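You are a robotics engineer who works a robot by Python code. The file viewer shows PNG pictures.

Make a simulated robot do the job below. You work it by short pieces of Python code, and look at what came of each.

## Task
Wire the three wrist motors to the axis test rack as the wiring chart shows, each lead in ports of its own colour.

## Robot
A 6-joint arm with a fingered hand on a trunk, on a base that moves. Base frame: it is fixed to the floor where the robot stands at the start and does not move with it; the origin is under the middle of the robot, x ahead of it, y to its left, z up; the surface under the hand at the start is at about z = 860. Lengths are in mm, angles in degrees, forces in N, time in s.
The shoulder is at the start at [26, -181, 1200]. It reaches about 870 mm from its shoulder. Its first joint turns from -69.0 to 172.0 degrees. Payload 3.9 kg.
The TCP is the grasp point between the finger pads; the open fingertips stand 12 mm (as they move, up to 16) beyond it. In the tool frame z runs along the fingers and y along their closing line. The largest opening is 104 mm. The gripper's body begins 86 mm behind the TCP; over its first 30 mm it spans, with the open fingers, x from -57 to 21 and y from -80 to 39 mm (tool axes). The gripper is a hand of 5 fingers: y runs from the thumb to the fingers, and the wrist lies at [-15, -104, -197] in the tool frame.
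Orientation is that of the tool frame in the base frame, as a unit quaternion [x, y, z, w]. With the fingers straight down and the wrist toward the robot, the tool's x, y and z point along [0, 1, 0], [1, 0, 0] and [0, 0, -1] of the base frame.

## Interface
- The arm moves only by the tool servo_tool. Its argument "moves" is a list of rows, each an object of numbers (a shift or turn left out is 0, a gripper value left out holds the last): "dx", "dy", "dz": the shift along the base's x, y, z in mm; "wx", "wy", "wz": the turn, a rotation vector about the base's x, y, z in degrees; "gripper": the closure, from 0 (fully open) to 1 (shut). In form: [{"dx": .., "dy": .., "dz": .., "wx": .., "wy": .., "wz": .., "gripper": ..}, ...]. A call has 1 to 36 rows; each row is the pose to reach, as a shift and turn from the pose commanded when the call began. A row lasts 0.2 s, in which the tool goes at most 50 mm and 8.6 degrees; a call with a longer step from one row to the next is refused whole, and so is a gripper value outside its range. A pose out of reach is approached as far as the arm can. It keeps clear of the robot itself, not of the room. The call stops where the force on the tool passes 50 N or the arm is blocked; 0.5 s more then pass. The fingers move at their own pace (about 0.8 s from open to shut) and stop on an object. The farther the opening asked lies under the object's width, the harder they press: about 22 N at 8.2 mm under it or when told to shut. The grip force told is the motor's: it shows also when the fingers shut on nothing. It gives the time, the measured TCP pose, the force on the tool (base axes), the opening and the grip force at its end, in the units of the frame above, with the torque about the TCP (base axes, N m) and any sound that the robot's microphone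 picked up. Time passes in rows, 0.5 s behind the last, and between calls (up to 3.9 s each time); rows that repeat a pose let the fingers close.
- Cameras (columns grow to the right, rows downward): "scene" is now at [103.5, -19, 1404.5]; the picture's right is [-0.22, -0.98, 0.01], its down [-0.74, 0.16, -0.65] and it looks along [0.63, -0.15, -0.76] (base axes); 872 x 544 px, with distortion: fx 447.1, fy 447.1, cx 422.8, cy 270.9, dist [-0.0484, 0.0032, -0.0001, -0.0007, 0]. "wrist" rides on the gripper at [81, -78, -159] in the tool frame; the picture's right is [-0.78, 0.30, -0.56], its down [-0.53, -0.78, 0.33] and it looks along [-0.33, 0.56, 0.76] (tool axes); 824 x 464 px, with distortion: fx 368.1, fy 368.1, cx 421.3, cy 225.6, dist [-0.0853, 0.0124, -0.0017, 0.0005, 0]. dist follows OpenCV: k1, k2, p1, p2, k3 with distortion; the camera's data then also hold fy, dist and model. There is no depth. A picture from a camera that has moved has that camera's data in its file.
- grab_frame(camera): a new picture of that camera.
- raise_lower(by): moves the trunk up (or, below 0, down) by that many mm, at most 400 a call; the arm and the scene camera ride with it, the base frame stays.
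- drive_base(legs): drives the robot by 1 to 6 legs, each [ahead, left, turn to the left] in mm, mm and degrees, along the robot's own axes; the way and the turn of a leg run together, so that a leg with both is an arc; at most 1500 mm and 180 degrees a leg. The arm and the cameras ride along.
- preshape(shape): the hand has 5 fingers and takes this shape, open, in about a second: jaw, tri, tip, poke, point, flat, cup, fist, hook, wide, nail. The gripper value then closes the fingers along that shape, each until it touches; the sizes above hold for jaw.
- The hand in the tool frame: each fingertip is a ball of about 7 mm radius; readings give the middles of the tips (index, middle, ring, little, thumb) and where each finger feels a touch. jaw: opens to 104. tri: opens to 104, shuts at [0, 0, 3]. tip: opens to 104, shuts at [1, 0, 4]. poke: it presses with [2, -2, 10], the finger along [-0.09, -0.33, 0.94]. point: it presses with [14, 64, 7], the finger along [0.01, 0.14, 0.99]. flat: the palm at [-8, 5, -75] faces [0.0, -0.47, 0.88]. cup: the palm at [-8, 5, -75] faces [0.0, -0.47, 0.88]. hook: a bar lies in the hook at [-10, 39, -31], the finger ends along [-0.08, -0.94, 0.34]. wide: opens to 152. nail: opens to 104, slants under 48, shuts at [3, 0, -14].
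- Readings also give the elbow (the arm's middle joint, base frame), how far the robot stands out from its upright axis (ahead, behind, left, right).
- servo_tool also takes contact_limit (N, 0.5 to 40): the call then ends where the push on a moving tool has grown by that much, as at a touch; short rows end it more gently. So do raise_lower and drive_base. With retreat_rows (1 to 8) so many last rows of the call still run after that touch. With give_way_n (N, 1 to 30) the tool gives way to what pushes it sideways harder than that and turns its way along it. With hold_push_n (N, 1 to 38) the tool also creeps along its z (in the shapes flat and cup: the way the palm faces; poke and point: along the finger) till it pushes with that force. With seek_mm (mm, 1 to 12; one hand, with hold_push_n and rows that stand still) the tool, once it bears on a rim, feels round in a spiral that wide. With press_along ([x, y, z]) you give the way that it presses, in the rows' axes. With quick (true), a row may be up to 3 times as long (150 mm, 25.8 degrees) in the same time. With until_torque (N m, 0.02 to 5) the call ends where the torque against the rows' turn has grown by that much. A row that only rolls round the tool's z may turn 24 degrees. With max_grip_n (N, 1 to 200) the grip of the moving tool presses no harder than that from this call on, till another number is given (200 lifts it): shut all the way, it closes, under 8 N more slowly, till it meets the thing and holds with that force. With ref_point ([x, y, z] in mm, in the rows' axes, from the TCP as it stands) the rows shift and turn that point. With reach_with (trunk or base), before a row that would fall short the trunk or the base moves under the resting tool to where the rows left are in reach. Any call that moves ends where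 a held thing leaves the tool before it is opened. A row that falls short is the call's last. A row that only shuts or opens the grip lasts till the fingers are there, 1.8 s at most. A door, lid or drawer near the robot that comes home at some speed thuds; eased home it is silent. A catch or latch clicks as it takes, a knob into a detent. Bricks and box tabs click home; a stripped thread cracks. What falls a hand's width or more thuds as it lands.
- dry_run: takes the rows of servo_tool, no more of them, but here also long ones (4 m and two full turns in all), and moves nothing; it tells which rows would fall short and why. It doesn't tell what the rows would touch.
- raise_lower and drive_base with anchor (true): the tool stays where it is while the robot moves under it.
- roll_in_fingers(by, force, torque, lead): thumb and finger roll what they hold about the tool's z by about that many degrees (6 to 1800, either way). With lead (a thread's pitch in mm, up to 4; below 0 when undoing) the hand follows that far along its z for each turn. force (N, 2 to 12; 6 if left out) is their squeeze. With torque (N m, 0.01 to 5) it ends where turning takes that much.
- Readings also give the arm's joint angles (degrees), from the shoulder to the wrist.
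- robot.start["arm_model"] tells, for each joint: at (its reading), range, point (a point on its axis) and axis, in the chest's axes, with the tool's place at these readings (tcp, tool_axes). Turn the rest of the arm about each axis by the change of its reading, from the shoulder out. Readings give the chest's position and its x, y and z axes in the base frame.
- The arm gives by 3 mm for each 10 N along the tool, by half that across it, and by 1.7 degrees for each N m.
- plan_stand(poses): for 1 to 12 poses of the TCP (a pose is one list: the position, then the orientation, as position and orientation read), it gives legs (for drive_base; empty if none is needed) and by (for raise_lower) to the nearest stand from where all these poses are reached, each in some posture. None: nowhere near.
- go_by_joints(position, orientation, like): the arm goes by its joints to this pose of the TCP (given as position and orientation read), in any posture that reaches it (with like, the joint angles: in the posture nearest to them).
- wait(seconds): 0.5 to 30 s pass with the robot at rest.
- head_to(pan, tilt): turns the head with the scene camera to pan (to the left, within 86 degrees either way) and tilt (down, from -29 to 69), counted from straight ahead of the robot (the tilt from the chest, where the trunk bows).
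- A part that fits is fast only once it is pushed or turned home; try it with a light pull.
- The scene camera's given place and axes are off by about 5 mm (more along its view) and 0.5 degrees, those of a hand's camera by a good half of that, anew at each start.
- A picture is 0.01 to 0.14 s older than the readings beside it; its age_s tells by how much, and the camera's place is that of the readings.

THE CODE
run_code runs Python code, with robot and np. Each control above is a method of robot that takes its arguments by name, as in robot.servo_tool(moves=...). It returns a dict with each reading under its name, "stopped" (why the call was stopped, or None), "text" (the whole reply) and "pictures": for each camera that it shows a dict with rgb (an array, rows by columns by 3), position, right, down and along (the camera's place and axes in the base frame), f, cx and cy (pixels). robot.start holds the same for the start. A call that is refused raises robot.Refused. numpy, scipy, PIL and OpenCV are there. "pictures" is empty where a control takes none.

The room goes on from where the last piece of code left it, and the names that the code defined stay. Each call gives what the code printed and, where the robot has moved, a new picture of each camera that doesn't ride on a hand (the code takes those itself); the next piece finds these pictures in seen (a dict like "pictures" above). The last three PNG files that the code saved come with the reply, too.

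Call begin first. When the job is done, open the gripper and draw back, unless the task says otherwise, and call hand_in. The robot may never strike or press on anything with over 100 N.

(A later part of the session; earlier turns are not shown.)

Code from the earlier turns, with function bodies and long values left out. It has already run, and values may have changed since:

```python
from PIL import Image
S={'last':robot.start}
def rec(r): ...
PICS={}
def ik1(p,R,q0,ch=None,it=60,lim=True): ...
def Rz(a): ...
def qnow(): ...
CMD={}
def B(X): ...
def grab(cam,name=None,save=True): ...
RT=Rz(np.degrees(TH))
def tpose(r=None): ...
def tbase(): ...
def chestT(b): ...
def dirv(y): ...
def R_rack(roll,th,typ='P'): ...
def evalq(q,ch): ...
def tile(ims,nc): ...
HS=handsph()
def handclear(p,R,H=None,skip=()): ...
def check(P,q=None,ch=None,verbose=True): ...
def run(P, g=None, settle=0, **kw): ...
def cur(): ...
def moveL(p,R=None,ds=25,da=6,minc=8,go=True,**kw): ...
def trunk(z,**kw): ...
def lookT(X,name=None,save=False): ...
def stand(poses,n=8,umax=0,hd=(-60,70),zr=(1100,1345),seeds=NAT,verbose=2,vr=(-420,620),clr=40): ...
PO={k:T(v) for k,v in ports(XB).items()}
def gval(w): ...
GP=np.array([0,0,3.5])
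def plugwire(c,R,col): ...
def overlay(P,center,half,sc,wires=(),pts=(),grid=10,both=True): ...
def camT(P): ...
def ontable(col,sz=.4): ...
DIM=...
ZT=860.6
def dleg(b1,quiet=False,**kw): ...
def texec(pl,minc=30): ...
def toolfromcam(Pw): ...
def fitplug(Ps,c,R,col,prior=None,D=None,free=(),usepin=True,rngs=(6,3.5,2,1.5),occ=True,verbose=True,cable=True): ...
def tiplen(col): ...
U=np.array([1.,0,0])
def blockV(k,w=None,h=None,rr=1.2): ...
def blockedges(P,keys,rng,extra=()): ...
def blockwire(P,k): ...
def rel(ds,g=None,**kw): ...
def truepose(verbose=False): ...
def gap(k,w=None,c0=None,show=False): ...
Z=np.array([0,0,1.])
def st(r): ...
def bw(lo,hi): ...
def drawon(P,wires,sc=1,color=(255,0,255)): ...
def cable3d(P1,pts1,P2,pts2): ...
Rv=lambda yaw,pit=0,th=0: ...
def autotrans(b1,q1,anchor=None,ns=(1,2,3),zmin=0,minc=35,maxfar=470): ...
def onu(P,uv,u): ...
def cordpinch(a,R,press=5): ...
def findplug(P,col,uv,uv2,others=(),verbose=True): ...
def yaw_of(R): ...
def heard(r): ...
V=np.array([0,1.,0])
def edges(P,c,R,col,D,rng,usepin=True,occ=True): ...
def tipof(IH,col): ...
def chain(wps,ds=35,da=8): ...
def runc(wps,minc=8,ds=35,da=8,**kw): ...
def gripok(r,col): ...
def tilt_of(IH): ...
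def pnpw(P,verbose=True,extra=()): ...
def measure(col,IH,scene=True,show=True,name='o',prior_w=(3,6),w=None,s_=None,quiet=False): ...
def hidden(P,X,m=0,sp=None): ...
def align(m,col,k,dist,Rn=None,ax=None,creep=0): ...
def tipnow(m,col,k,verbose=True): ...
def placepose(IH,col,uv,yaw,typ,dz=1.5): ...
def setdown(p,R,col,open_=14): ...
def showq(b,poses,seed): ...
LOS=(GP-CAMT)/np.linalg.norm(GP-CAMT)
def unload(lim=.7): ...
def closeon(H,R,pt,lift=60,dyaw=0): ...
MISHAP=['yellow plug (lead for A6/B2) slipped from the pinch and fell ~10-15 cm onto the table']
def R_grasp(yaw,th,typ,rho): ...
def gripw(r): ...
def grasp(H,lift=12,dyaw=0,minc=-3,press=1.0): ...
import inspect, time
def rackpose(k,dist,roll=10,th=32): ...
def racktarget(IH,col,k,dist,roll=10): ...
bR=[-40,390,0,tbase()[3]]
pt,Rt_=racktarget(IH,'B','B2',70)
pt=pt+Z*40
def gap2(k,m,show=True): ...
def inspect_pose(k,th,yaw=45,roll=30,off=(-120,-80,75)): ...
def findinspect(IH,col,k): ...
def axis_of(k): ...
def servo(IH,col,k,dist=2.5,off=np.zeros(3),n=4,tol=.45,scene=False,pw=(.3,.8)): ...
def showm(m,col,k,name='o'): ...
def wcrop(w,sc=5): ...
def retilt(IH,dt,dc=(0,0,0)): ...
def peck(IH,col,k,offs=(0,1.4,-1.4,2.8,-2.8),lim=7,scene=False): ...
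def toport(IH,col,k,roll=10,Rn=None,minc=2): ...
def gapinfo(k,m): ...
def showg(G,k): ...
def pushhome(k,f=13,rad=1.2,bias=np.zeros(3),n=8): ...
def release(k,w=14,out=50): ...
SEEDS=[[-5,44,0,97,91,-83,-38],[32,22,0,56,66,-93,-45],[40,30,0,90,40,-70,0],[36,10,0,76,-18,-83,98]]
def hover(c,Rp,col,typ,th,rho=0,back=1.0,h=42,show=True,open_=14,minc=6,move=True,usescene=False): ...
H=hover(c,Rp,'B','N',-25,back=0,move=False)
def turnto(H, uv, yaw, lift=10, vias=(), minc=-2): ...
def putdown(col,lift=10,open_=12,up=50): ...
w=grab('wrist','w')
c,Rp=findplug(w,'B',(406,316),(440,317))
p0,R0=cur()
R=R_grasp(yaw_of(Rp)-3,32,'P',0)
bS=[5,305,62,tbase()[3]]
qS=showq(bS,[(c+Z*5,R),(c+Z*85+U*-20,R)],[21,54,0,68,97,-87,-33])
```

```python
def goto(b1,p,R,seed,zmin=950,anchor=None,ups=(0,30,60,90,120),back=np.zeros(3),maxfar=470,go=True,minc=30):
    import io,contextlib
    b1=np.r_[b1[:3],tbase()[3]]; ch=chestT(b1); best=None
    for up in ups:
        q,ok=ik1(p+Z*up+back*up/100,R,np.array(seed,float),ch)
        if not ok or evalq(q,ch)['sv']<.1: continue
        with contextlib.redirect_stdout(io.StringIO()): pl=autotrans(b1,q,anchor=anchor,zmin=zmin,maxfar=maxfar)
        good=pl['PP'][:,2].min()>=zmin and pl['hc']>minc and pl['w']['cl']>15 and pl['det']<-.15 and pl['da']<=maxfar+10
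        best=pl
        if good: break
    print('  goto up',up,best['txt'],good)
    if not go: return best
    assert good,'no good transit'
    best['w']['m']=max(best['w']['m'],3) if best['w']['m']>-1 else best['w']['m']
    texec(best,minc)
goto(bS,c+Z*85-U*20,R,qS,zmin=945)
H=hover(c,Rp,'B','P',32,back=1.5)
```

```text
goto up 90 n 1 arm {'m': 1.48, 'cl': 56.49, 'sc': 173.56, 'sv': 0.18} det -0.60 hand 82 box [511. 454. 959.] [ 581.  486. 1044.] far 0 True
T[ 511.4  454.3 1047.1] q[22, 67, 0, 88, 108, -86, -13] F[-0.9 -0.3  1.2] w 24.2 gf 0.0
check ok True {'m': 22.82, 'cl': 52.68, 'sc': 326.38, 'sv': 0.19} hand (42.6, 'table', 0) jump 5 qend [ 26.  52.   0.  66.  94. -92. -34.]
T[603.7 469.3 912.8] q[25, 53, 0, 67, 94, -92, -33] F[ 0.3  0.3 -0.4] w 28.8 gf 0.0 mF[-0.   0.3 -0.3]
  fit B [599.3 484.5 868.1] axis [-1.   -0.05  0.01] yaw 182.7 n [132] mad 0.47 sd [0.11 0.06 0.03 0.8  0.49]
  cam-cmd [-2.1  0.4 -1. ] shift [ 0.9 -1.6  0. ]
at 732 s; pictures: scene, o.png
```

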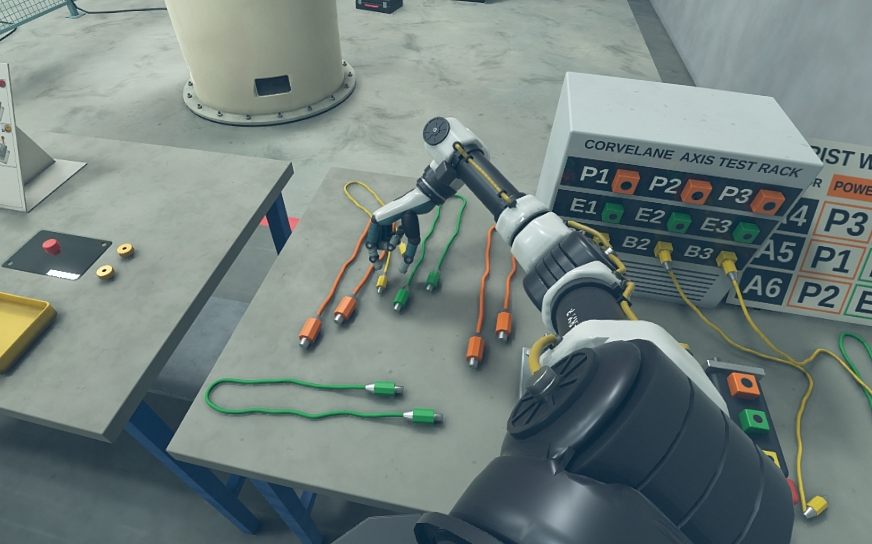

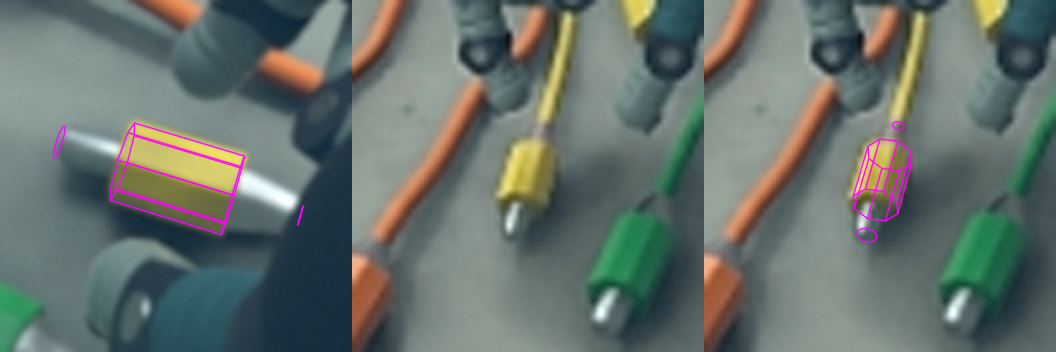

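```python
def touching(r): return any(t is not None for t in (r.get('touch') or []))
def grasp(H,lift=12,dyaw=0,minc=-3,dz=0.,full=True,gn=200):
    col=H['col']; W=DIM[col]['W']; R=R_grasp(yaw_of(H['R'])+dyaw,H['th'],H['typ'],H['rho']); gp=np.r_[H['c'][:2],ZT+W/2]-H['R'][:,0]*H['back']; pt=gp-R@GP-H['off']
    zt=pt[2]+dz+(1.0 if col=='B' else 0); pt[2]=zt+6
    runc([(np.r_[pt[:2],max(pt[2],min(cur()[0][2],pt[2]+18))],R),(pt,R)],ds=15,minc=minc,settle=1)
    r=rel([-Z*z for z in np.linspace(1,6,6)]+[-Z*6],contact_limit=2.)
    assert tpose()[0][2]<zt+3.5,'contact too high'
    for i in range(4):
        r=rel([Z*0]*3); F=(RT.T@r['mean force'])[2]
        if F<.8 and not (full and touching(r)): break
        rel([Z*(max(F,0)*.3+.3)])
    pz=tpose(); r=rel([Z*0]*3,g=1.0,max_grip_n=gn); gw=[gripw(r)]
    p,Rt=tpose(); cc=R.T@(np.r_[H['c'][:2],ZT+W/2]-np.r_[(pt+H['off'])[:2],(p[2]+pz[0][2])/2]); cc[1]=-.3; IH=(cc,R.T@Rz(dyaw)@H['R'])
    CMD['v']=(np.r_[pt[:2],p[2]],R)
    r=run([(cur()[0]+Z*z,R) for z in (3,8,lift,lift,lift)]); gw.append(gripw(r))
    print('  IH',np.round(cc,1),'touch widths',gw,r.get('touch'))
    H['held']=None not in gw and np.mean(gw)>W-1.6; H['ok']=H['held'] and r['grasp_force']>18
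    return IH
IH0=grasp(H); print(H['ok'])
m=measure('B',IH0)
```

```text
check ok True {'m': 22.13, 'cl': 61.43, 'sc': 315.74, 'sv': 0.18} hand (8.5, 'table', 0) jump 4 qend [ 30.  47.   0.  58.  87. -92. -39.]
T[603.1 486.8 877.9] q[29, 47, 0, 59, 87, -92, -39] F[-0.4  0.   0.1] w 28.8 gf 0.2
T[603.  485.9 873.6] q[30, 46, 0, 58, 86, -92, -40] F[-0.3 -0.1  1.5] w 29.2 gf 0.1 t:----T
T[603.  485.9 873.6] q[30, 46, 0, 58, 86, -92, -40] F[0.2 1.  1.3] w 29.2 gf 0.0 t:----T mF[ 0.4 -0.1  1.5]
T[604.8 484.8 872.2] q[30, 46, 0, 58, 87, -92, -40] F[0.8 0.7 0.5] w 29.2 gf 0.1 t:----T
T[604.9 484.6 872.3] q[30, 46, 0, 58, 87, -92, -40] F[-1.1  1.   0.5] w 29.2 gf 0.0 t:----T mF[-0.2 -0.2  0.9]
T[605.4 484.5 874.2] q[30, 46, 0, 58, 87, -92, -39] F[-0.2 -1.   0.5] w 29.2 gf 0.0
T[605.3 484.5 874.1] q[30, 46, 0, 58, 87, -92, -39] F[ 0.1 -1.  -0.5] w 29.2 gf 0.1 mF[0.1 0.1 0.1]
T[605.3 484.5 874.1] q[30, 46, 0, 58, 87, -92, -39] F[-0.6  0.5  0.3] w 11.6 gf 21.7 t:i---T mF[ 0.  -0.2  0.3]
T[603.8 485.4 884.9] q[29, 48, 0, 61, 88, -92, -37] F[ 0.7  0.1 -0.1] w 11.6 gf 22.1 t:i---T mF[-0.4 -0.2  0.1]
  IH [-0.3 -0.3  6.9] touch widths [15.3, 15.1] [[0.8, 9.6, 3.5], None, None, None, [-0.2, -5.5, 3.1]]
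True
  pnp holes 0 edges 0 [0. 0. 0.] sd [1. 1. 1.]
  in hand c [2.3 0.8 4.6] tilt 28.1 skew -5.5 | tip [573.9 482.3 883.6] axis [-0.99 -0.14  0.07] | true-cmd [-1.6  1.2 -1.7] [114, 20]
at 741 s; pictures: scene, o.png
```

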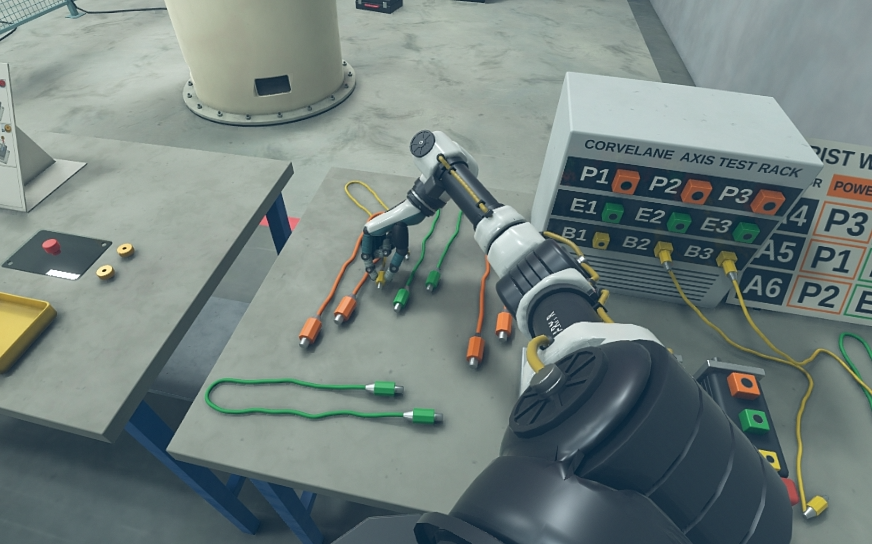

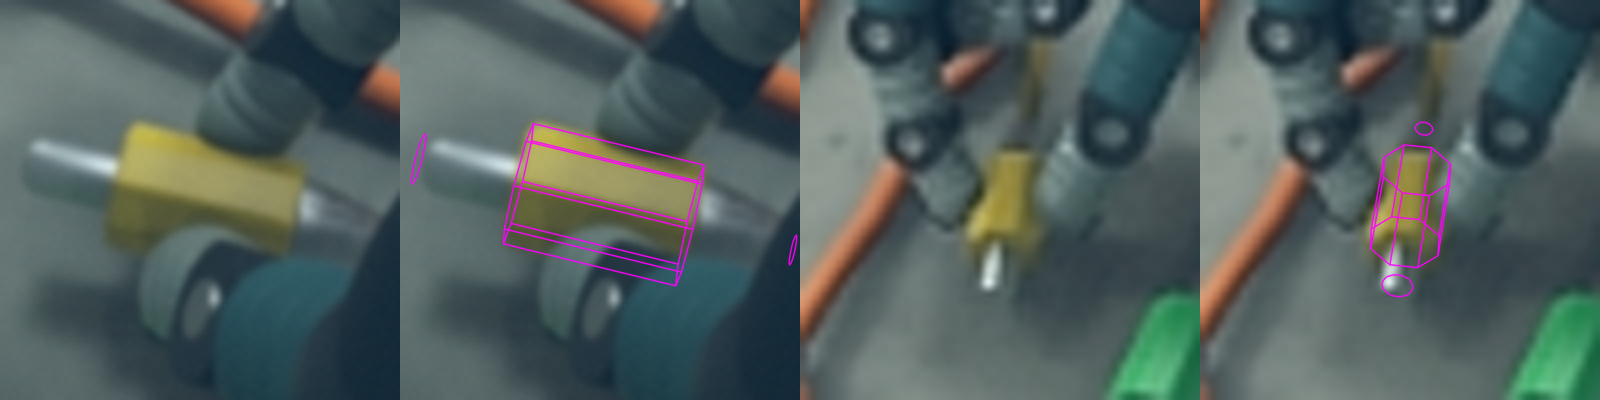

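```python
IH=retilt(m['IH'],3.5)
p0,R0=cur(); runc([(p0+np.array([-15,-10,50]),R0),(np.array([540,410,1020.]),Rz(-20)@R0)],ds=35)
bR=[-55,490,1]; pt,Rt_=racktarget(IH,'B','B1',80)
pl=goto(bR,pt+Z*30+V*30,Rt_,[45,10,0,68,-19,-83,97],zmin=985,anchor=np.array([730,495,868]),maxfar=480,go=False)
```

```text
check ok False {'m': 23.66, 'cl': 39.64, 'sc': 306.79, 'sv': 0.01} hand (40.6, 'table', 0) jump 27 qend [-10. 107.   0. 110. 137. -17.  -7.]
Traceback (most recent call last):
  File "code149", line 2, in <module>
    p0,R0=cur(); runc([(p0+np.array([-15,-10,50]),R0),(np.array([540,410,1020.]),Rz(-20)@R0)],ds=35)
                 ~~~~^^^^^^^^^^^^^^^^^^^^^^^^^^^^^^^^^^^^^^^^^^^^^^^^^^^^^^^^^^^^^^^^^^^^^^^^^^^^^^^
  File "code95", line 9, in runc
    P=chain(wps,ds,da); ok,wv,hc,q,j=check(P); assert ok and wv['cl']>8 and hc[0]>minc and j<30,'path check failed'; return run(P,**kw)
                                                      ^^^^^^^^^^^^^^^^^^^^^^^^^^^^^^^^^^^^^^^^^
AssertionError: path check failed
at 741 s; pictures: none, as the robot has not moved
```

```python
p0,R0=cur(); runc([(p0+np.array([-15,0,60]),Rz(-5)@R0)],ds=30)
bR=[-55,490,1]; pt,Rt_=racktarget(IH,'B','B1',80)
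pl=goto(bR,pt+Z*30+V*30,Rt_,[45,10,0,68,-19,-83,97],zmin=935,anchor=np.array([730,495,868]),maxfar=480,go=False); print(np.round(pl['PP'][::3]))
```

```text
check ok True {'m': 24.91, 'cl': 58.22, 'sc': 318.94, 'sv': 0.21} hand (35.6, 'table', 0) jump 6 qend [ 19.  58.   0.  79.  99. -84. -22.]
T[588.8 484.3 946.9] q[18, 58, 0, 80, 100, -83, -22] F[ 0.  -0.3  0.5] w 11.7 gf 22.0 t:i---T
  goto up 120 n 1 arm {'m': 3.61, 'cl': 49.85, 'sc': 229.52, 'sv': 0.23} det -0.79 hand 46 box [543. 159. 928.] [ 657.  670. 1141.] far 471 False
[[ 584.  496.  938.]
 [ 593.  535.  928.]
 [ 601.  582.  944.]
 [ 606.  627.  987.]
 [ 601.  660. 1055.]
 [ 582.  670. 1141.]
 [ 642.  551. 1141.]
 [ 657.  417. 1141.]
 [ 623.  282. 1141.]
 [ 543.  159. 1141.]]
at 743 s; pictures: scene
```

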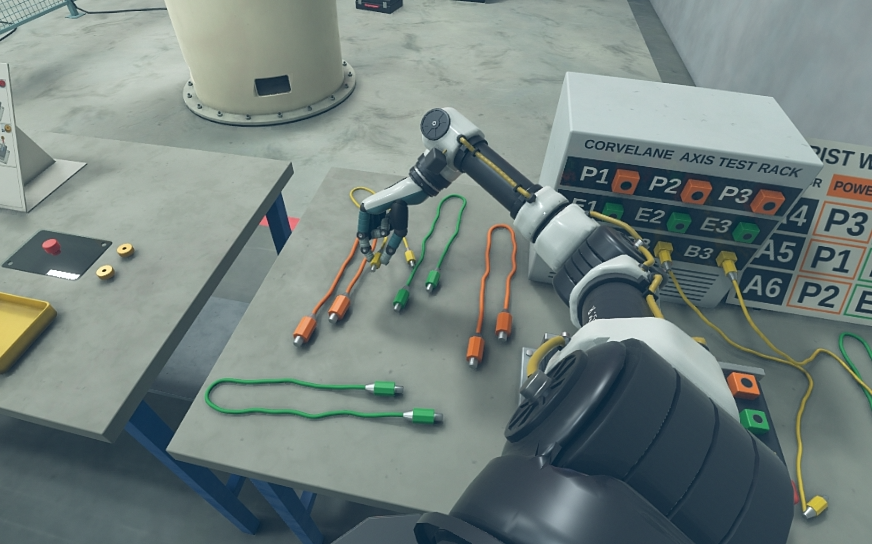

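```python
def stair(b1,wps,nb=8,ds=45,da=10,minc=20,verbose=True):
    b0=tbase(); b1=np.r_[b1[:3],b0[3]].astype(float); P=[cur()]+chain(wps,ds,da); nt=len(P)
    Bs=[b0+(b1-b0)*j/nb for j in range(nb+1)]; CH=[chestT(b) for b in Bs]
    hc=min(handclear(*p)[0] for p in P[1:]); Q={}; QU={}
    st={}  # (i,j,dir)->(quality,legs,prev)
    for i in range(nt):
        for j in range(nb+1):
            if i==0 and j==0: Q[0,0]=ik1(*P[0],qnow(),CH[0])[0]; QU[0,0]=1; st[0,0,0]=(1,0,None); continue
            nbs=[k for k in ((i-1,j),(i,j-1)) if QU.get(k,-1)>.3]
            if not nbs: continue
            k=max(nbs,key=lambda k:QU[k]); q,ok=ik1(*P[i],Q[k],CH[j],30)
            if not ok: continue
            e=evalq(q,CH[j]); qu=min(1,(e['m']+3)/15,e['cl']/35,e['sc']/40,e['sv']/.17) if e['det']<0 else -1
            Q[i,j]=q; QU[i,j]=qu
            if qu<=.3: continue
            for d,k in ((0,(i-1,j)),(1,(i,j-1))):
                if k not in nbs or np.abs(Q[k]-q).max()>30: continue
                cs=[(min(st[k+(dp,)][0],qu),st[k+(dp,)][1]+(d==1 and dp==0),k+(dp,)) for dp in (0,1) if k+(dp,) in st]
                if cs: st[i,j,d]=max(cs,key=lambda t:t[0]-.07*t[1])
    ends=[(nt-1,nb,d) for d in (0,1) if (nt-1,nb,d) in st]
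    if not ends: print('  stair: none; reached',max((k[0]/(nt-1)+k[1]/nb,k) for k in st),nt); return None
    k=max(ends,key=lambda k:st[k][0]-.07*st[k][1]); qual,legs,_=st[k]; seq=[]
    while k is not None: seq.append(k); k=st[k][2]
    seq=seq[::-1][1:]; steps=[]
    for i,j,d in seq:
        if d==0:
            if not steps or steps[-1][0]!='a': steps.append(['a',[]])
            steps[-1][1].append(P[i])
        else:
            if not steps or steps[-1][0]!='b': steps.append(['b',None])
            steps[-1][1]=Bs[j]
    if verbose: print('  stair quality %.2f hand %.0f'%(qual,hc),[(s[0],len(s[1]) if s[0]=='a' else np.round(s[1][:3]).tolist()) for s in steps],'qend',np.round(Q[nt-1,nb]))
    return dict(steps=steps,qual=qual,hc=hc,minc=minc)
def sexec(pl,minq=.55):
    assert pl and pl['qual']>minq and pl['hc']>pl['minc'],'bad plan'
    for kind,x in pl['steps']:
        if kind=='b': dleg(x,quiet=True,anchor=True)
        else:
            P=chain(x,40,8) ; ok,wv,hc,q,j=check(P); assert ok and wv['cl']>8 and j<35,'path check failed'
            r=run(P); assert not r['stopped'],'arm stopped'
p0,R0=cur(); th_=tilt_of(IH)
wps=[(np.array([545,450,1000.]),Rv(140,0,th_)),(np.array([520,380,1030.]),Rv(80,0,th_)),(np.array([530,280,1040.]),Rv(25,0,th_)),(pt+Z*25+V*20,Rt_)]
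t0=time.time(); pl=stair(bR,wps); print(time.time()-t0)
```

```text
stair quality 0.85 hand 63 [('b', [-5.0, 331.0, 54.0]), ('a', 1), ('b', [-26.0, 399.0, 31.0]), ('a', 1), ('b', [-41.0, 445.0, 16.0]), ('a', 2), ('b', [-55.0, 490.0, 1.0]), ('a', 17)] qend [ 39.   5.   0.  87. -27. -99.  97.]
0.5025122165679932
at 743 s; pictures: none, as the robot has not moved
```

```python
sexec(pl)
m=measure('B',IH,scene=False,prior_w=(.3,30)); print(gripw(S['last']))
Image.fromarray(m['w']['rgb']).save('w.png')
```

```text
check ok True {'m': 25.22, 'cl': 49.9, 'sc': 301.83, 'sv': 0.25} hand (82.8, 'table', 0) jump 7 qend [ 20.  53.   0.  87.  93. -82. -13.]
T[578.  476.3 958.4] q[20, 54, 0, 88, 93, -82, -12] F[ 0.1  0.9 -0.6] w 11.7 gf 22.2 t:i---T
check ok True {'m': 11.43, 'cl': 48.8, 'sc': 256.5, 'sv': 0.26} hand (95.3, 'table', 0) jump 9 qend [  42.   25.    0.   75.   68. -101.  -17.]
T[566.4 466.7 974.1] q[42, 25, 0, 76, 68, -102, -17] F[-0.  -0.2 -1.5] w 11.5 gf 22.2 t:i---T
check ok True {'m': 11.59, 'cl': 46.92, 'sc': 222.62, 'sv': 0.24} hand (109.6, 'table', 0) jump 11 qend [  43.   12.    0.   83.   55. -101.   -6.]
T[544.  451.8 999.6] q[43, 12, 0, 84, 55, -101, -6] F[-0.8  0.8 -0.2] w 11.6 gf 21.9 t:i---T
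check ok True {'m': 10.37, 'cl': 73.74, 'sc': 127.07, 'sv': 0.28} hand (62.9, 'A4ports', 29) jump 6 qend [ 38.   5.   0.  87. -27. -99.  97.]
T[ 542.8  150.4 1015.2] q[38, 4, 0, 88, -28, -99, 97] F[0.5 0.  0.1] w 11.6 gf 22.1 t:i---T
  pnp holes 8 edges 228 [0.6 1.1 0.4] sd [0.2  0.12 0.1 ]
  in hand c [ 3.9 -0.4  3.3] tilt 19.8 skew 0.2 | tip [ 572.1  146.7 1019.2] axis [ 0.97 -0.13  0.18] | true-cmd [-0.8  0.8 -0.6] [87]
16.4
at 768 s; pictures: scene, o.png, w.png
```

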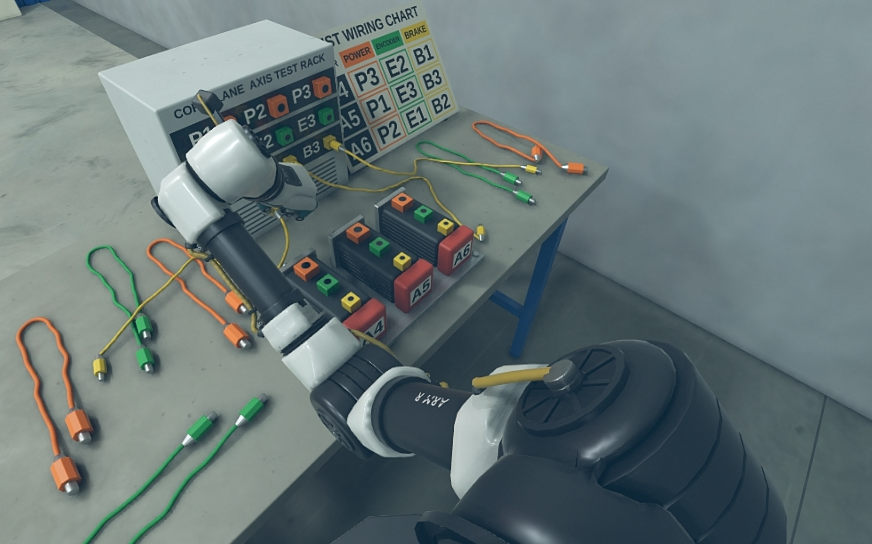

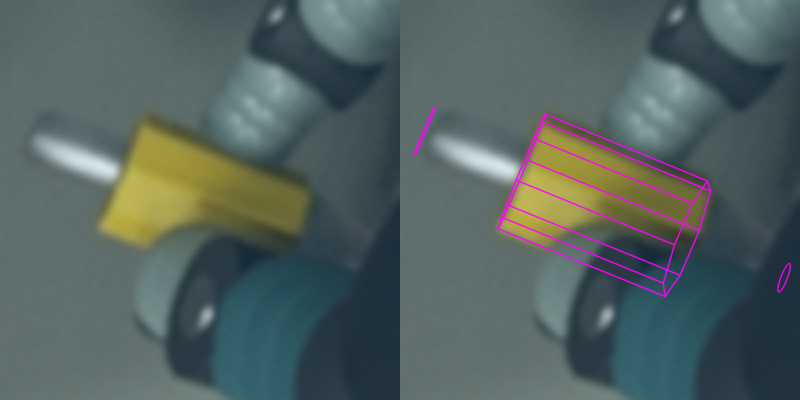

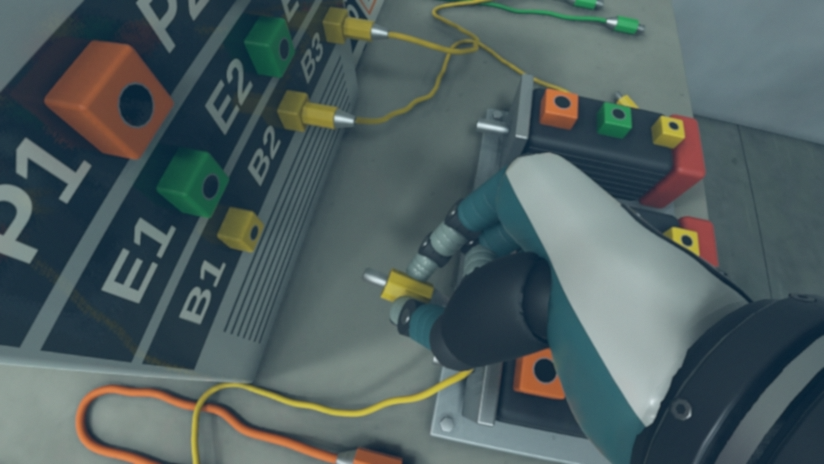

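```python
IH=retilt(m['IH'],3)
for th in (20,23,26,29):
    for roll in (0,10,20): 
        R=R_rack(roll,th); print(th,roll,handclear(PO['B1']-U*14-R@GP,R,skip=('rackports',)),end=' | ')
    print()
pi_,Ri_=findinspect(IH,'B','B1')
moveL(pi_,Ri_,ds=30,da=8,settle=1); s_=lookT(pi_,'s'); w=grab('wrist','w',False)
mb=measure('B',IH,prior_w=(3,30),w=w,s_=s_,show=False)
Image.fromarray(tile(overlay(s_,mb['c'],22,12,plugwire(mb['c'],mb['R'],'B'),grid=5)+overlay(w,mb['c'],50,5.28,plugwire(mb['c'],mb['R'],'B'),grid=0)[1:],3)).save('o.png')
```

```text
20 0 (-3.4, 'rack', 41) | 20 10 (7.1, 'rack', 41) | 20 20 (12.6, 'rack', 41) | 
23 0 (4.4, 'rack', 41) | 23 10 (13.0, 'rack', 41) | 23 20 (17.9, 'rack', 41) | 
26 0 (13.0, 'rack', 41) | 26 10 (20.1, 'rack', 41) | 26 20 (24.3, 'rack', 41) | 
29 0 (22.1, 'rack', 41) | 29 10 (25.8, 'rack', 0) | 29 20 (25.8, 'rack', 0) | 
  inspect (30, 40, -90, -40, 40) [  61.   27.    0.   52.   28. -102.   62.] vis 12 -4 ang 72 L 781
check ok True {'m': 11.78, 'cl': 78.39, 'sc': 202.59, 'sv': 0.19} hand (33.2, 'B2plug', 3) jump 13 qend [  61.   27.    0.   52.   28. -102.   62.]
  !! off by 10.5 mm 7.0 deg
T[ 558.8   98.1 1026.9] q[54, 26, 0, 67, 26, -104, 71] F[-0.4  0.   0.2] w 0.1 gf 0.0
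  STOPPED: stopped in row 8: the held thing left the tool; the commanded pose is now the measured one
  pnp holes 4 edges 142 [1.4 1.8 1. ] sd [0.17 0.11 0.07]
  in hand c [ 4.9 -0.6  4.3] tilt 15.4 skew -0.2 | tip [ 586.9  110.8 1027.2] axis [0.93 0.35 0.11] | true-cmd [-0.7  0.6  1.1] [6, 6]
at 771 s; pictures: scene, o.png
```

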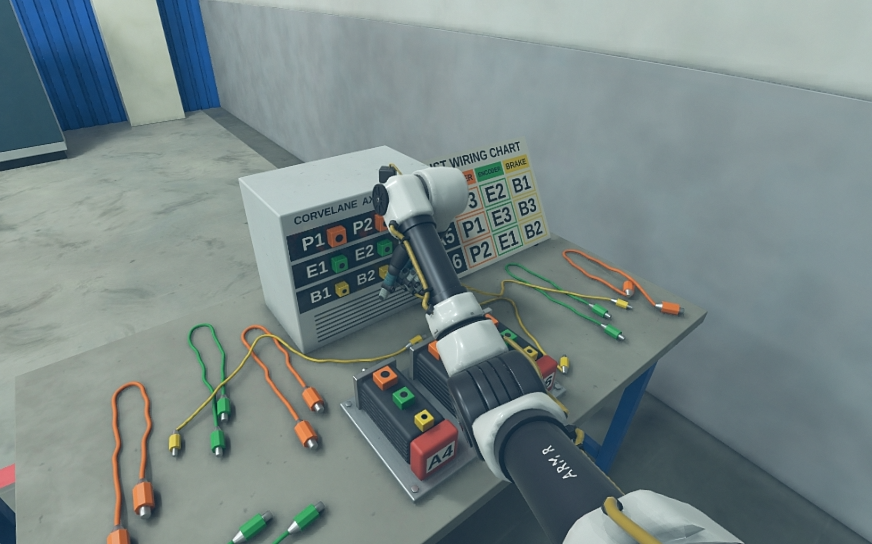

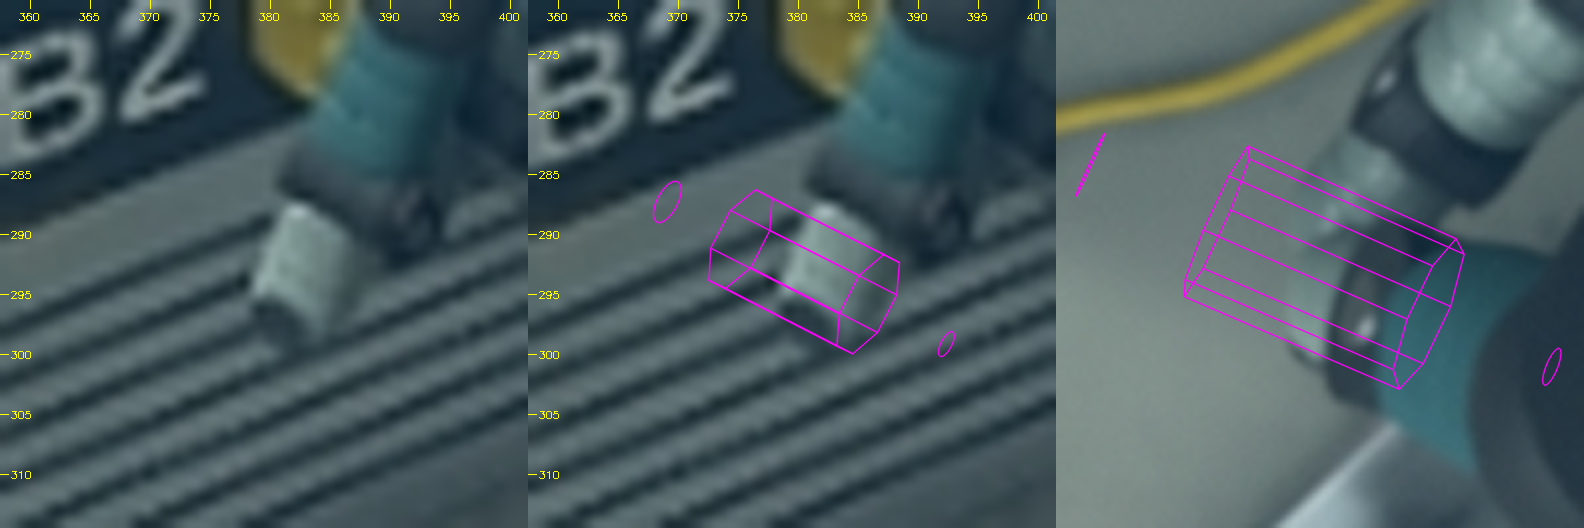

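```python
MISHAP.append('yellow plug y1a slipped from the pinch before B1 and fell ~16 cm onto the table between rack and motors')
for w_ in (40,34,29,25,21,17,13,9):
    r=robot.servo_tool(moves=[dict(gripper=gval(w_))]*2); rec(r); tp=[]
    for i in range(4):
        r=rec(robot.wait(seconds=.5)); tp.append(np.array(r['fingertips'])[[0,4]])
    print(w_,r['grip_width'],np.round(np.mean(tp,0),1).tolist())
w=grab('wrist','w'); s=lookT(np.array([560,200,870]),'s',True)
```

```text
40 38.8 [[0.0, 26.4, 3.6], [-0.3, -27.5, 3.1]]
34 31.4 [[0.6, 23.5, 3.4], [1.2, -24.3, 3.4]]
29 27.3 [[0.3, 22.1, 4.7], [-0.2, -22.6, 3.4]]
25 25.1 [[0.2, 19.2, 3.2], [-0.3, -20.2, 3.2]]
21 16.4 [[-0.1, 17.1, 3.6], [-0.4, -16.8, 2.6]]
17 13.6 [[0.2, 15.0, 3.8], [-0.3, -16.3, 2.8]]
13 10.0 [[-0.2, 12.7, 4.2], [0.9, -13.5, 3.3]]
9 7.1 [[1.4, 10.9, 4.7], [0.1, -11.3, 3.7]]
at 796 s; pictures: scene, w.png, s.png
```

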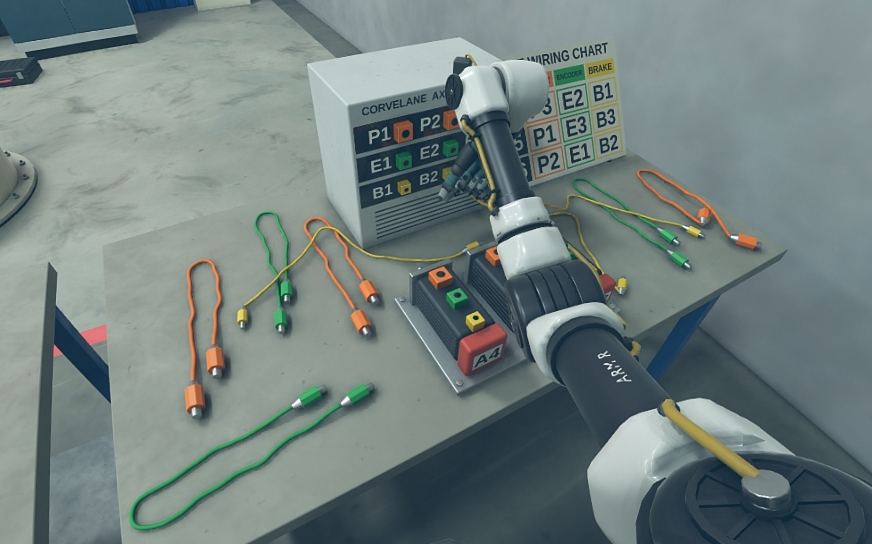

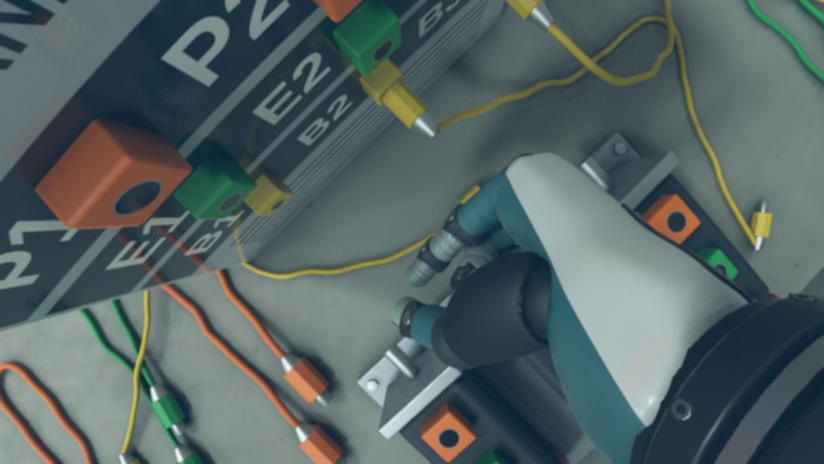

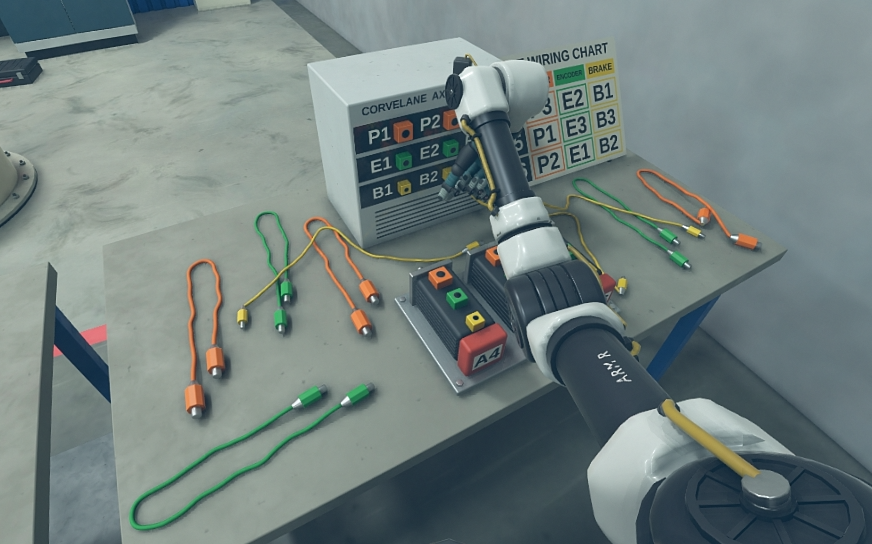

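```python
moveL(np.array([500,150,1060.]),Rv(40,0,20),g=gval(29),settle=1)
w=grab('wrist','w'); s=lookT(np.array([580,250,870]),'s',True)
Pt=camT(PICS['s']); print(qnow())
```

```text
check ok True {'m': 10.14, 'cl': 88.47, 'sc': 185.38, 'sv': 0.31} hand (53.8, 'B2plug', 3) jump 7 qend [  33.   17.    0.  108.   -0. -102.   54.]
T[ 499.6  151.5 1061.8] q[34, 17, 0, 108, -1, -103, 54] F[-0.8 -0.2 -0.3] w 25.7 gf 0.1
[  33.7   16.7    0.   108.5   -1.  -103.1   53.5]
at 799 s; pictures: scene, w.png, s.png
```

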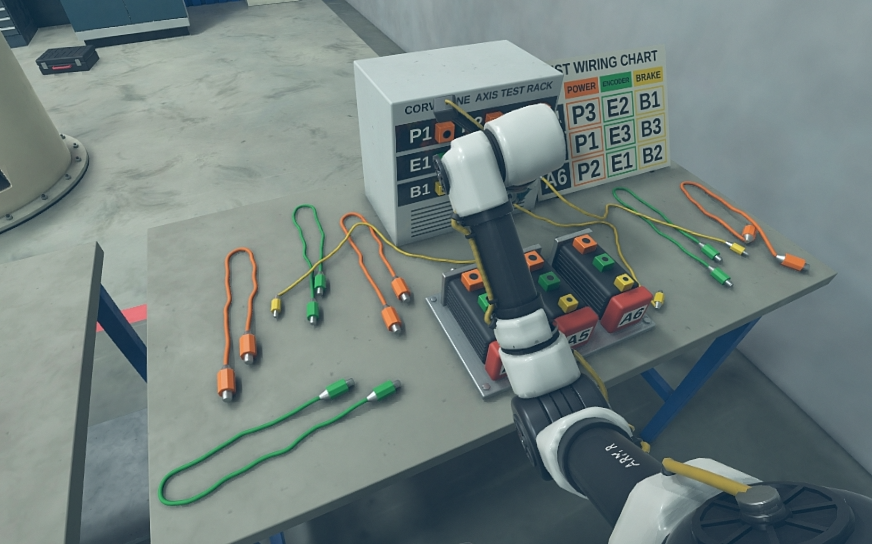

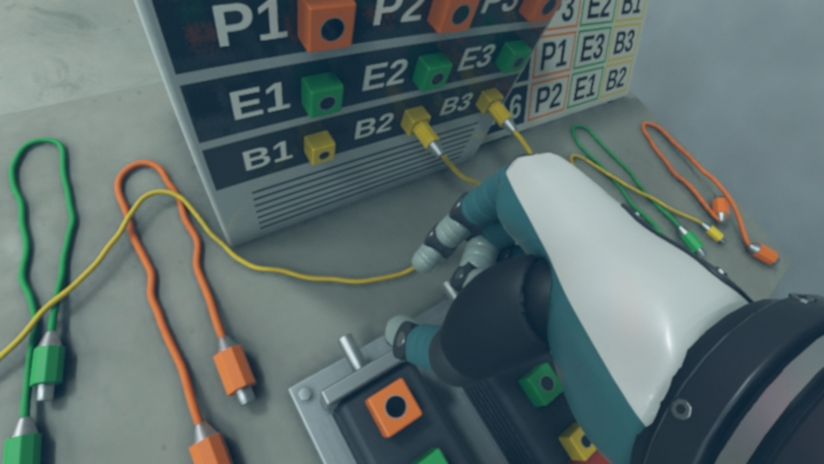

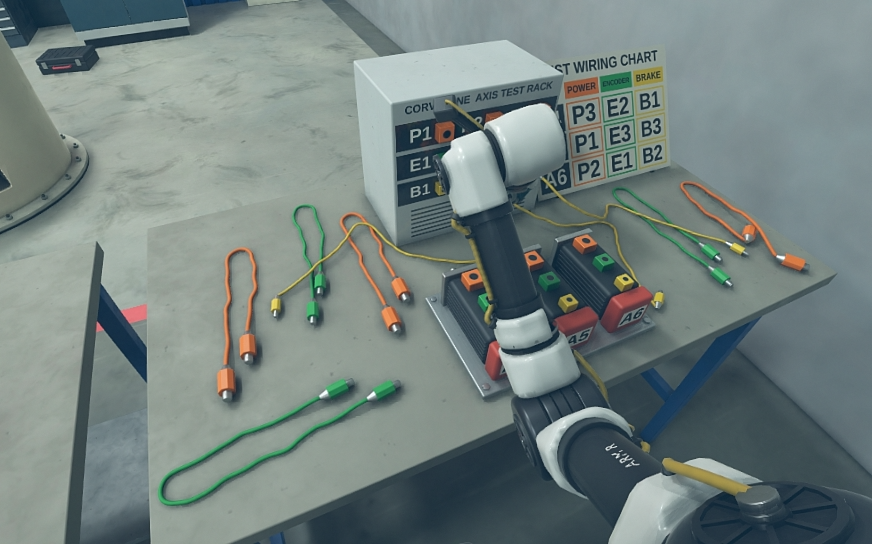

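```python
c,Rp=findplug(s_,'B',(416,342),(425,339)); y1a=(c,Rp)
y1b=findplug(s,'B',(276,305),(276,314))
Image.fromarray(tile(overlay(s_,c,30,7,plugwire(c,Rp,'B'),grid=0)+overlay(s,y1b[0],30,7,plugwire(*y1b,'B'),grid=0),4)).save('o.png')
for th in (0,-10,-20,-30):
    for rho in (0,8,-8):
        R=R_grasp(yaw_of(Rp),th,'N',rho); print(th,rho,handclear(c-R@GP,R,skip=('table',)),end=' | ')
    print()
```

```text
fit B [568.1  22.2 868.1] axis [-0.17 -0.99  0.01] yaw 260.4 n [36] mad 0.12 sd [0.47 0.52 0.4  0.85 2.21]
  fit B [597.7 482.4 868.1] axis [-0.98  0.21 -0.04] yaw 167.9 n [39] mad 0.33 sd [0.61 0.19 0.4  1.94 1.29]
0 0 (13.1, 'A5shaft', 10) | 0 8 (8.9, 'B2plug', 37) | 0 -8 (5.8, 'A5shaft', 10) | 
-10 0 (18.7, 'A5shaft', 10) | -10 8 (14.3, 'B2plug', 37) | -10 -8 (13.1, 'A5shaft', 10) | 
-20 0 (15.2, 'A6ports', 40) | -20 8 (26.7, 'B2plug', 37) | -20 -8 (1.4, 'A6ports', 40) | 
-30 0 (-0.4, 'A6ports', 40) | -30 8 (16.8, 'A6ports', 40) | -30 -8 (-16.8, 'A6ports', 40) |
at 799 s; pictures: o.png
```

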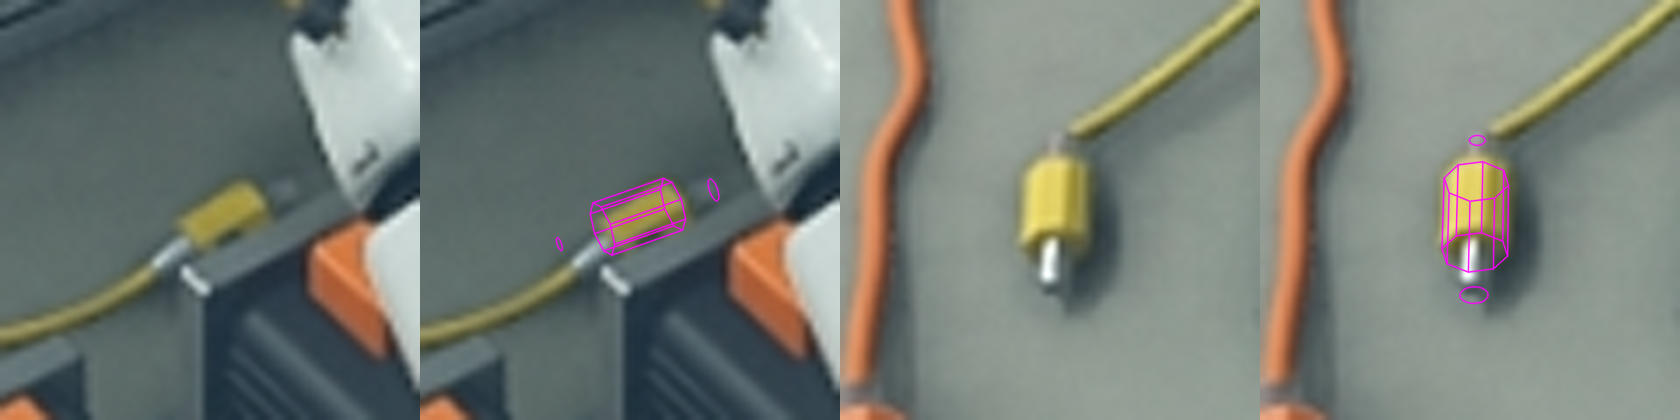

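```python
Rp=Rz(270); c=np.r_[c[:2],868.1]
Ra=R_grasp(270,-10,'N',3); print(handclear(c-Ra@GP,Ra,skip=('table',)))
Rb=Rz(105)@Ra
k1=stand([(c+Z*4,Ra),(c+Z*60,Ra)],n=4,verbose=1,seeds=SEEDS)
k2=stand([(np.array([450,365,905.]),Rb),(np.array([525,360,873.]),Rb)],n=4,verbose=1,seeds=SEEDS,hd=(-60,85))
k3=stand([(c+Z*4,Ra),(c+Z*50,Ra),(np.array([450,365,905.]),Rb),(np.array([525,360,873.]),Rb)],n=4,verbose=1,seeds=SEEDS,hd=(-60,85))
```

```text
(16.3, 'B2plug', 37)
  cost 0.0 base [-104.  287.    1. 1248.]
       [ 48.   9.   0.  56.  17. -69.  -1.] {'m': 31.99, 'cl': 22.77, 'sc': 240.4, 'sv': 0.28, 'det': -1.22}
       [ 50.   9.   0.  63.  17. -78.   1.] {'m': 32.48, 'cl': 61.42, 'sc': 246.81, 'sv': 0.31, 'det': -1.34}
  cost 0.5 base [ -30.  321.   50. 1345.]
       [ -8.  51.   0. 107.  81. -73. -42.] {'m': 37.48, 'cl': 101.55, 'sc': 252.7, 'sv': 0.25, 'det': -0.61}
       [  8.  44.   0.  83.  77. -83. -58.] {'m': 32.24, 'cl': 34.58, 'sc': 259.43, 'sv': 0.28, 'det': -0.94}
  cost 102.3 base [  -0. -155.   66. 1225.]
       [ -9.  50.   0. 121.  16. -89.  91.] {'m': 22.84, 'cl': 18.16, 'sc': 211.93, 'sv': 0.14, 'det': -0.29}
       [-10.  62.   0. 126.  25. -91.  99.] {'m': 17.78, 'cl': 60.39, 'sc': 211.96, 'sv': 0.06, 'det': -0.12}
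       [ 83.   7.   0.   2.  34. -69. -51.] {'m': 0.0, 'cl': 97.49, 'sc': 290.61, 'sv': 0.09, 'det': 0.59}
       [ 71.  12.   0.  21.  36. -73. -51.] {'m': 19.13, 'cl': 38.55, 'sc': 294.08, 'sv': 0.02, 'det': -0.14}
at 799 s; pictures: none, as the robot has not moved
```

```python
pl=stair([-100,290,1],[(np.array([545,60,1020.]),Ra)]); sexec(pl)
H=hover(c,Rp,'B','N',-10,rho=3,back=0,h=35,minc=5); print(yaw_of(H['R']))
Image.fromarray(PICS['w']['rgb']).save('w.png')
```

```text
stair quality 1.00 hand 46 [('a', 2), ('b', [-100.0, 290.0, 1.0]), ('a', 4)] qend [ 50.   6.   0.  78.  14. -92.   6.]
check ok True {'m': 14.64, 'cl': 90.96, 'sc': 194.67, 'sv': 0.34} hand (86.8, 'A4ports', 7) jump 6 qend [ 34.  27.   0. 102.  18. -95.  41.]
T[ 516.1  120.5 1049.1] q[34, 27, 0, 103, 18, -96, 42] F[-0.3 -0.3 -0.3] w 25.7 gf 0.0
check ok True {'m': 15.13, 'cl': 96.45, 'sc': 184.97, 'sv': 0.41} hand (45.6, 'B2plug', 1) jump 5 qend [ 49.   7.   0.  79.  14. -92.   6.]
T[ 544.6   60.1 1021.5] q[48, 7, 0, 81, 14, -93, 6] F[ 0.3 -0.1  0.3] w 25.7 gf 0.0
check ok True {'m': 25.43, 'cl': 52.19, 'sc': 222.14, 'sv': 0.35} hand (4.8, 'B2plug', 15) jump 4 qend [ 43.   9.   0.  67.  17. -75.   2.]
Traceback (most recent call last):
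  File "code158", line 2, in <module>
    H=hover(c,Rp,'B','N',-10,rho=3,back=0,h=35,minc=5); print(yaw_of(H['R']))
  File "code144", line 4, in hover
    if move: moveL(gp+d-R@GP,R,g=gval(DIM[col]['W']+open_),settle=2,minc=minc)
             ~~~~~^^^^^^^^^^^^^^^^^^^^^^^^^^^^^^^^^^^^^^^^^^^^^^^^^^^^^^^^^^^^
  File "code22", line 51, in moveL
    assert ok and w['cl']>5 and hc[0]>minc and j<25,'path check failed'
           ^^^^^^^^^^^^^^^^^^^^^^^^^^^^^^^^^^^^^^^^
AssertionError: path check failed
at 807 s; pictures: scene
```

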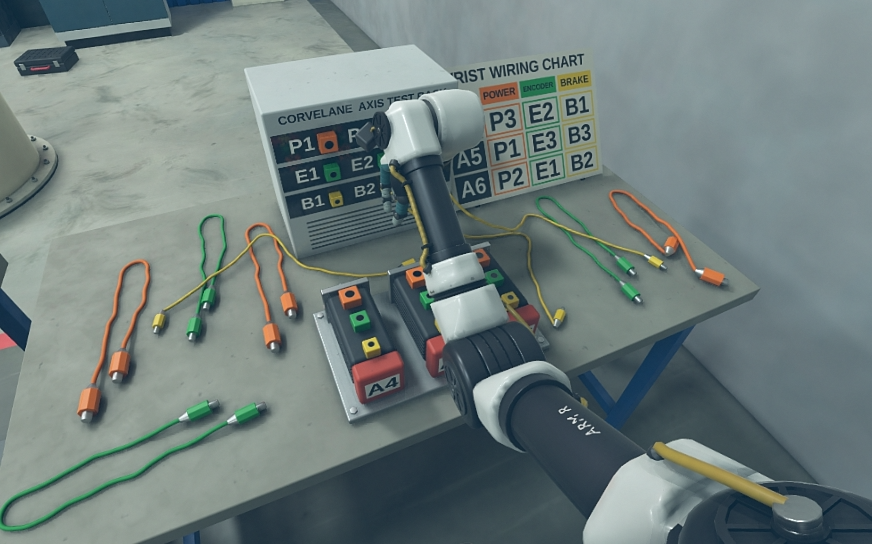

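```python
runc([(np.array([550,100,985.]),Ra),(np.array([553,100,935.]),Ra),(np.array([555,60,912.]),Ra)],minc=5)
H=hover(c,Rp,'B','N',-10,rho=3,back=0,h=30,minc=5); print(yaw_of(H['R']))
Image.fromarray(PICS['w']['rgb']).save('w.png')
```

```text
check ok True {'m': 23.99, 'cl': 50.12, 'sc': 206.84, 'sv': 0.37} hand (-0.7, 'B2plug', 15) jump 4 qend [ 43.   6.   0.  69.  13. -77.   3.]
Traceback (most recent call last):
  File "code159", line 1, in <module>
    runc([(np.array([550,100,985.]),Ra),(np.array([553,100,935.]),Ra),(np.array([555,60,912.]),Ra)],minc=5)
    ~~~~^^^^^^^^^^^^^^^^^^^^^^^^^^^^^^^^^^^^^^^^^^^^^^^^^^^^^^^^^^^^^^^^^^^^^^^^^^^^^^^^^^^^^^^^^^^^^^^^^^^
  File "code95", line 9, in runc
    P=chain(wps,ds,da); ok,wv,hc,q,j=check(P); assert ok and wv['cl']>8 and hc[0]>minc and j<30,'path check failed'; return run(P,**kw)
                                                      ^^^^^^^^^^^^^^^^^^^^^^^^^^^^^^^^^^^^^^^^^
AssertionError: path check failed
at 807 s; pictures: none, as the robot has not moved
```

```python
print(np.round(HS[[10,14,15,16,37,38,39,40,41]]))
for th,rho,dy in ((-10,3,0),(-10,0,0),(-15,0,0),(-15,-3,0),(-10,0,15),(-15,0,20),(-15,0,-15)):
    R=R_grasp(270+dy,th,'N',rho)
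    print(th,rho,dy,[handclear(c-R@GP+np.array([0,dv,h]),R,skip=('table',)) for dv,h in ((0,0),(0,25),(0,50),(40,25),(80,30))])
```

```text
[[   3.  -38.  -50.   13.]
 [   2.  -33.  -33.   10.]
 [ -10.   37.  -82.   12.]
 [ -10.   35.  -65.   11.]
 [   4.    8.  -90.   18.]
 [   2.  -16. -104.   20.]
 [   0.  -40. -118.   22.]
 [ -15.  -65. -143.   37.]
 [  85.  -87. -171.   25.]]
-10 3 0 [(16.3, 'B2plug', 37), (-3.0, 'B2plug', 6), (-7.4, 'B2plug', 5), (-5.9, 'B2plug', 15), (5.8, 'B2plug', 27)]
-10 0 0 [(19.9, 'B2plug', 37), (-1.0, 'B2plug', 6), (-4.0, 'B2plug', 5), (-7.3, 'B2plug', 15), (8.8, 'B2plug', 27)]
-15 0 0 [(21.7, 'B2plug', 6), (2.3, 'B2plug', 6), (-1.6, 'B2plug', 5), (-5.1, 'B2plug', 15), (6.9, 'B2plug', 21)]
-15 -3 0 [(17.8, 'A6ports', 40), (4.9, 'B2plug', 6), (1.2, 'B2plug', 5), (-3.9, 'B2plug', 15), (8.1, 'B2plug', 21)]
-10 0 15 [(16.9, 'B2plug', 37), (-1.2, 'B2plug', 6), (-3.7, 'B2plug', 5), (-1.3, 'B2plug', 21), (2.1, 'B2plug', 27)]
-15 0 20 [(16.4, 'B3plug', 32), (-2.4, 'B2plug', 6), (-5.0, 'B2plug', 5), (-6.2, 'B2plug', 34), (-5.4, 'B2plug', 31)]
-15 0 -15 [(18.6, 'A5shaft', 10), (9.9, 'B2plug', 6), (6.6, 'B2plug', 5), (1.5, 'B2plug', 15), (13.6, 'B2plug', 21)]
at 807 s; pictures: none, as the robot has not moved
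```

```python
Ra=R_grasp(260,-15,'N',0)
P=chain([(np.array([538,30,1000.]),Ra),(np.array([545,25,930.]),Ra),(np.array([552,20,905.]),Ra)],20,8); print([handclear(*p) for p in P])
runc([(np.array([538,30,1000.]),Ra),(np.array([545,25,930.]),Ra),(np.array([552,20,905.]),Ra)],minc=5,ds=20,settle=2,contact_limit=4)
H=hover(c,Rz(265),'B','N',-15,rho=0,back=0,move=False); print(yaw_of(H['R']))
Image.fromarray(PICS['w']['rgb']).save('w.png')
```

```text
[(38.6, 'B2plug', 2), (37.5, 'B2plug', 2), (28.0, 'B2plug', 3), (21.0, 'B2plug', 3), (19.3, 'B2plug', 3), (18.5, 'A5fl', 9), (17.6, 'A5fl', 14), (14.0, 'A5fl', 10)]
check ok True {'m': 24.96, 'cl': 35.46, 'sc': 204.87, 'sv': 0.39} hand (14.0, 'A5fl', 10) jump 5 qend [ 38.  11.   0.  73.  17. -71.  13.]
T[552.1  19.5 904.6] q[38, 11, 0, 74, 17, -72, 13] F[-0.  -0.7  0.2] w 25.7 gf 0.0 mF[ 0.4  0.4 -0.1]
  fit B [564.7  23.1 868.1] axis [-0.01 -0.99  0.16] yaw 269.7 n [131] mad 0.15 sd [0.03 0.21 0.03 1.7  1.07]
  cam-cmd [ 0.3 -0.5  0.7] shift [-3.4  0.9  0. ]
-90.33539149009574
at 814 s; pictures: scene, o.png, w.png
```

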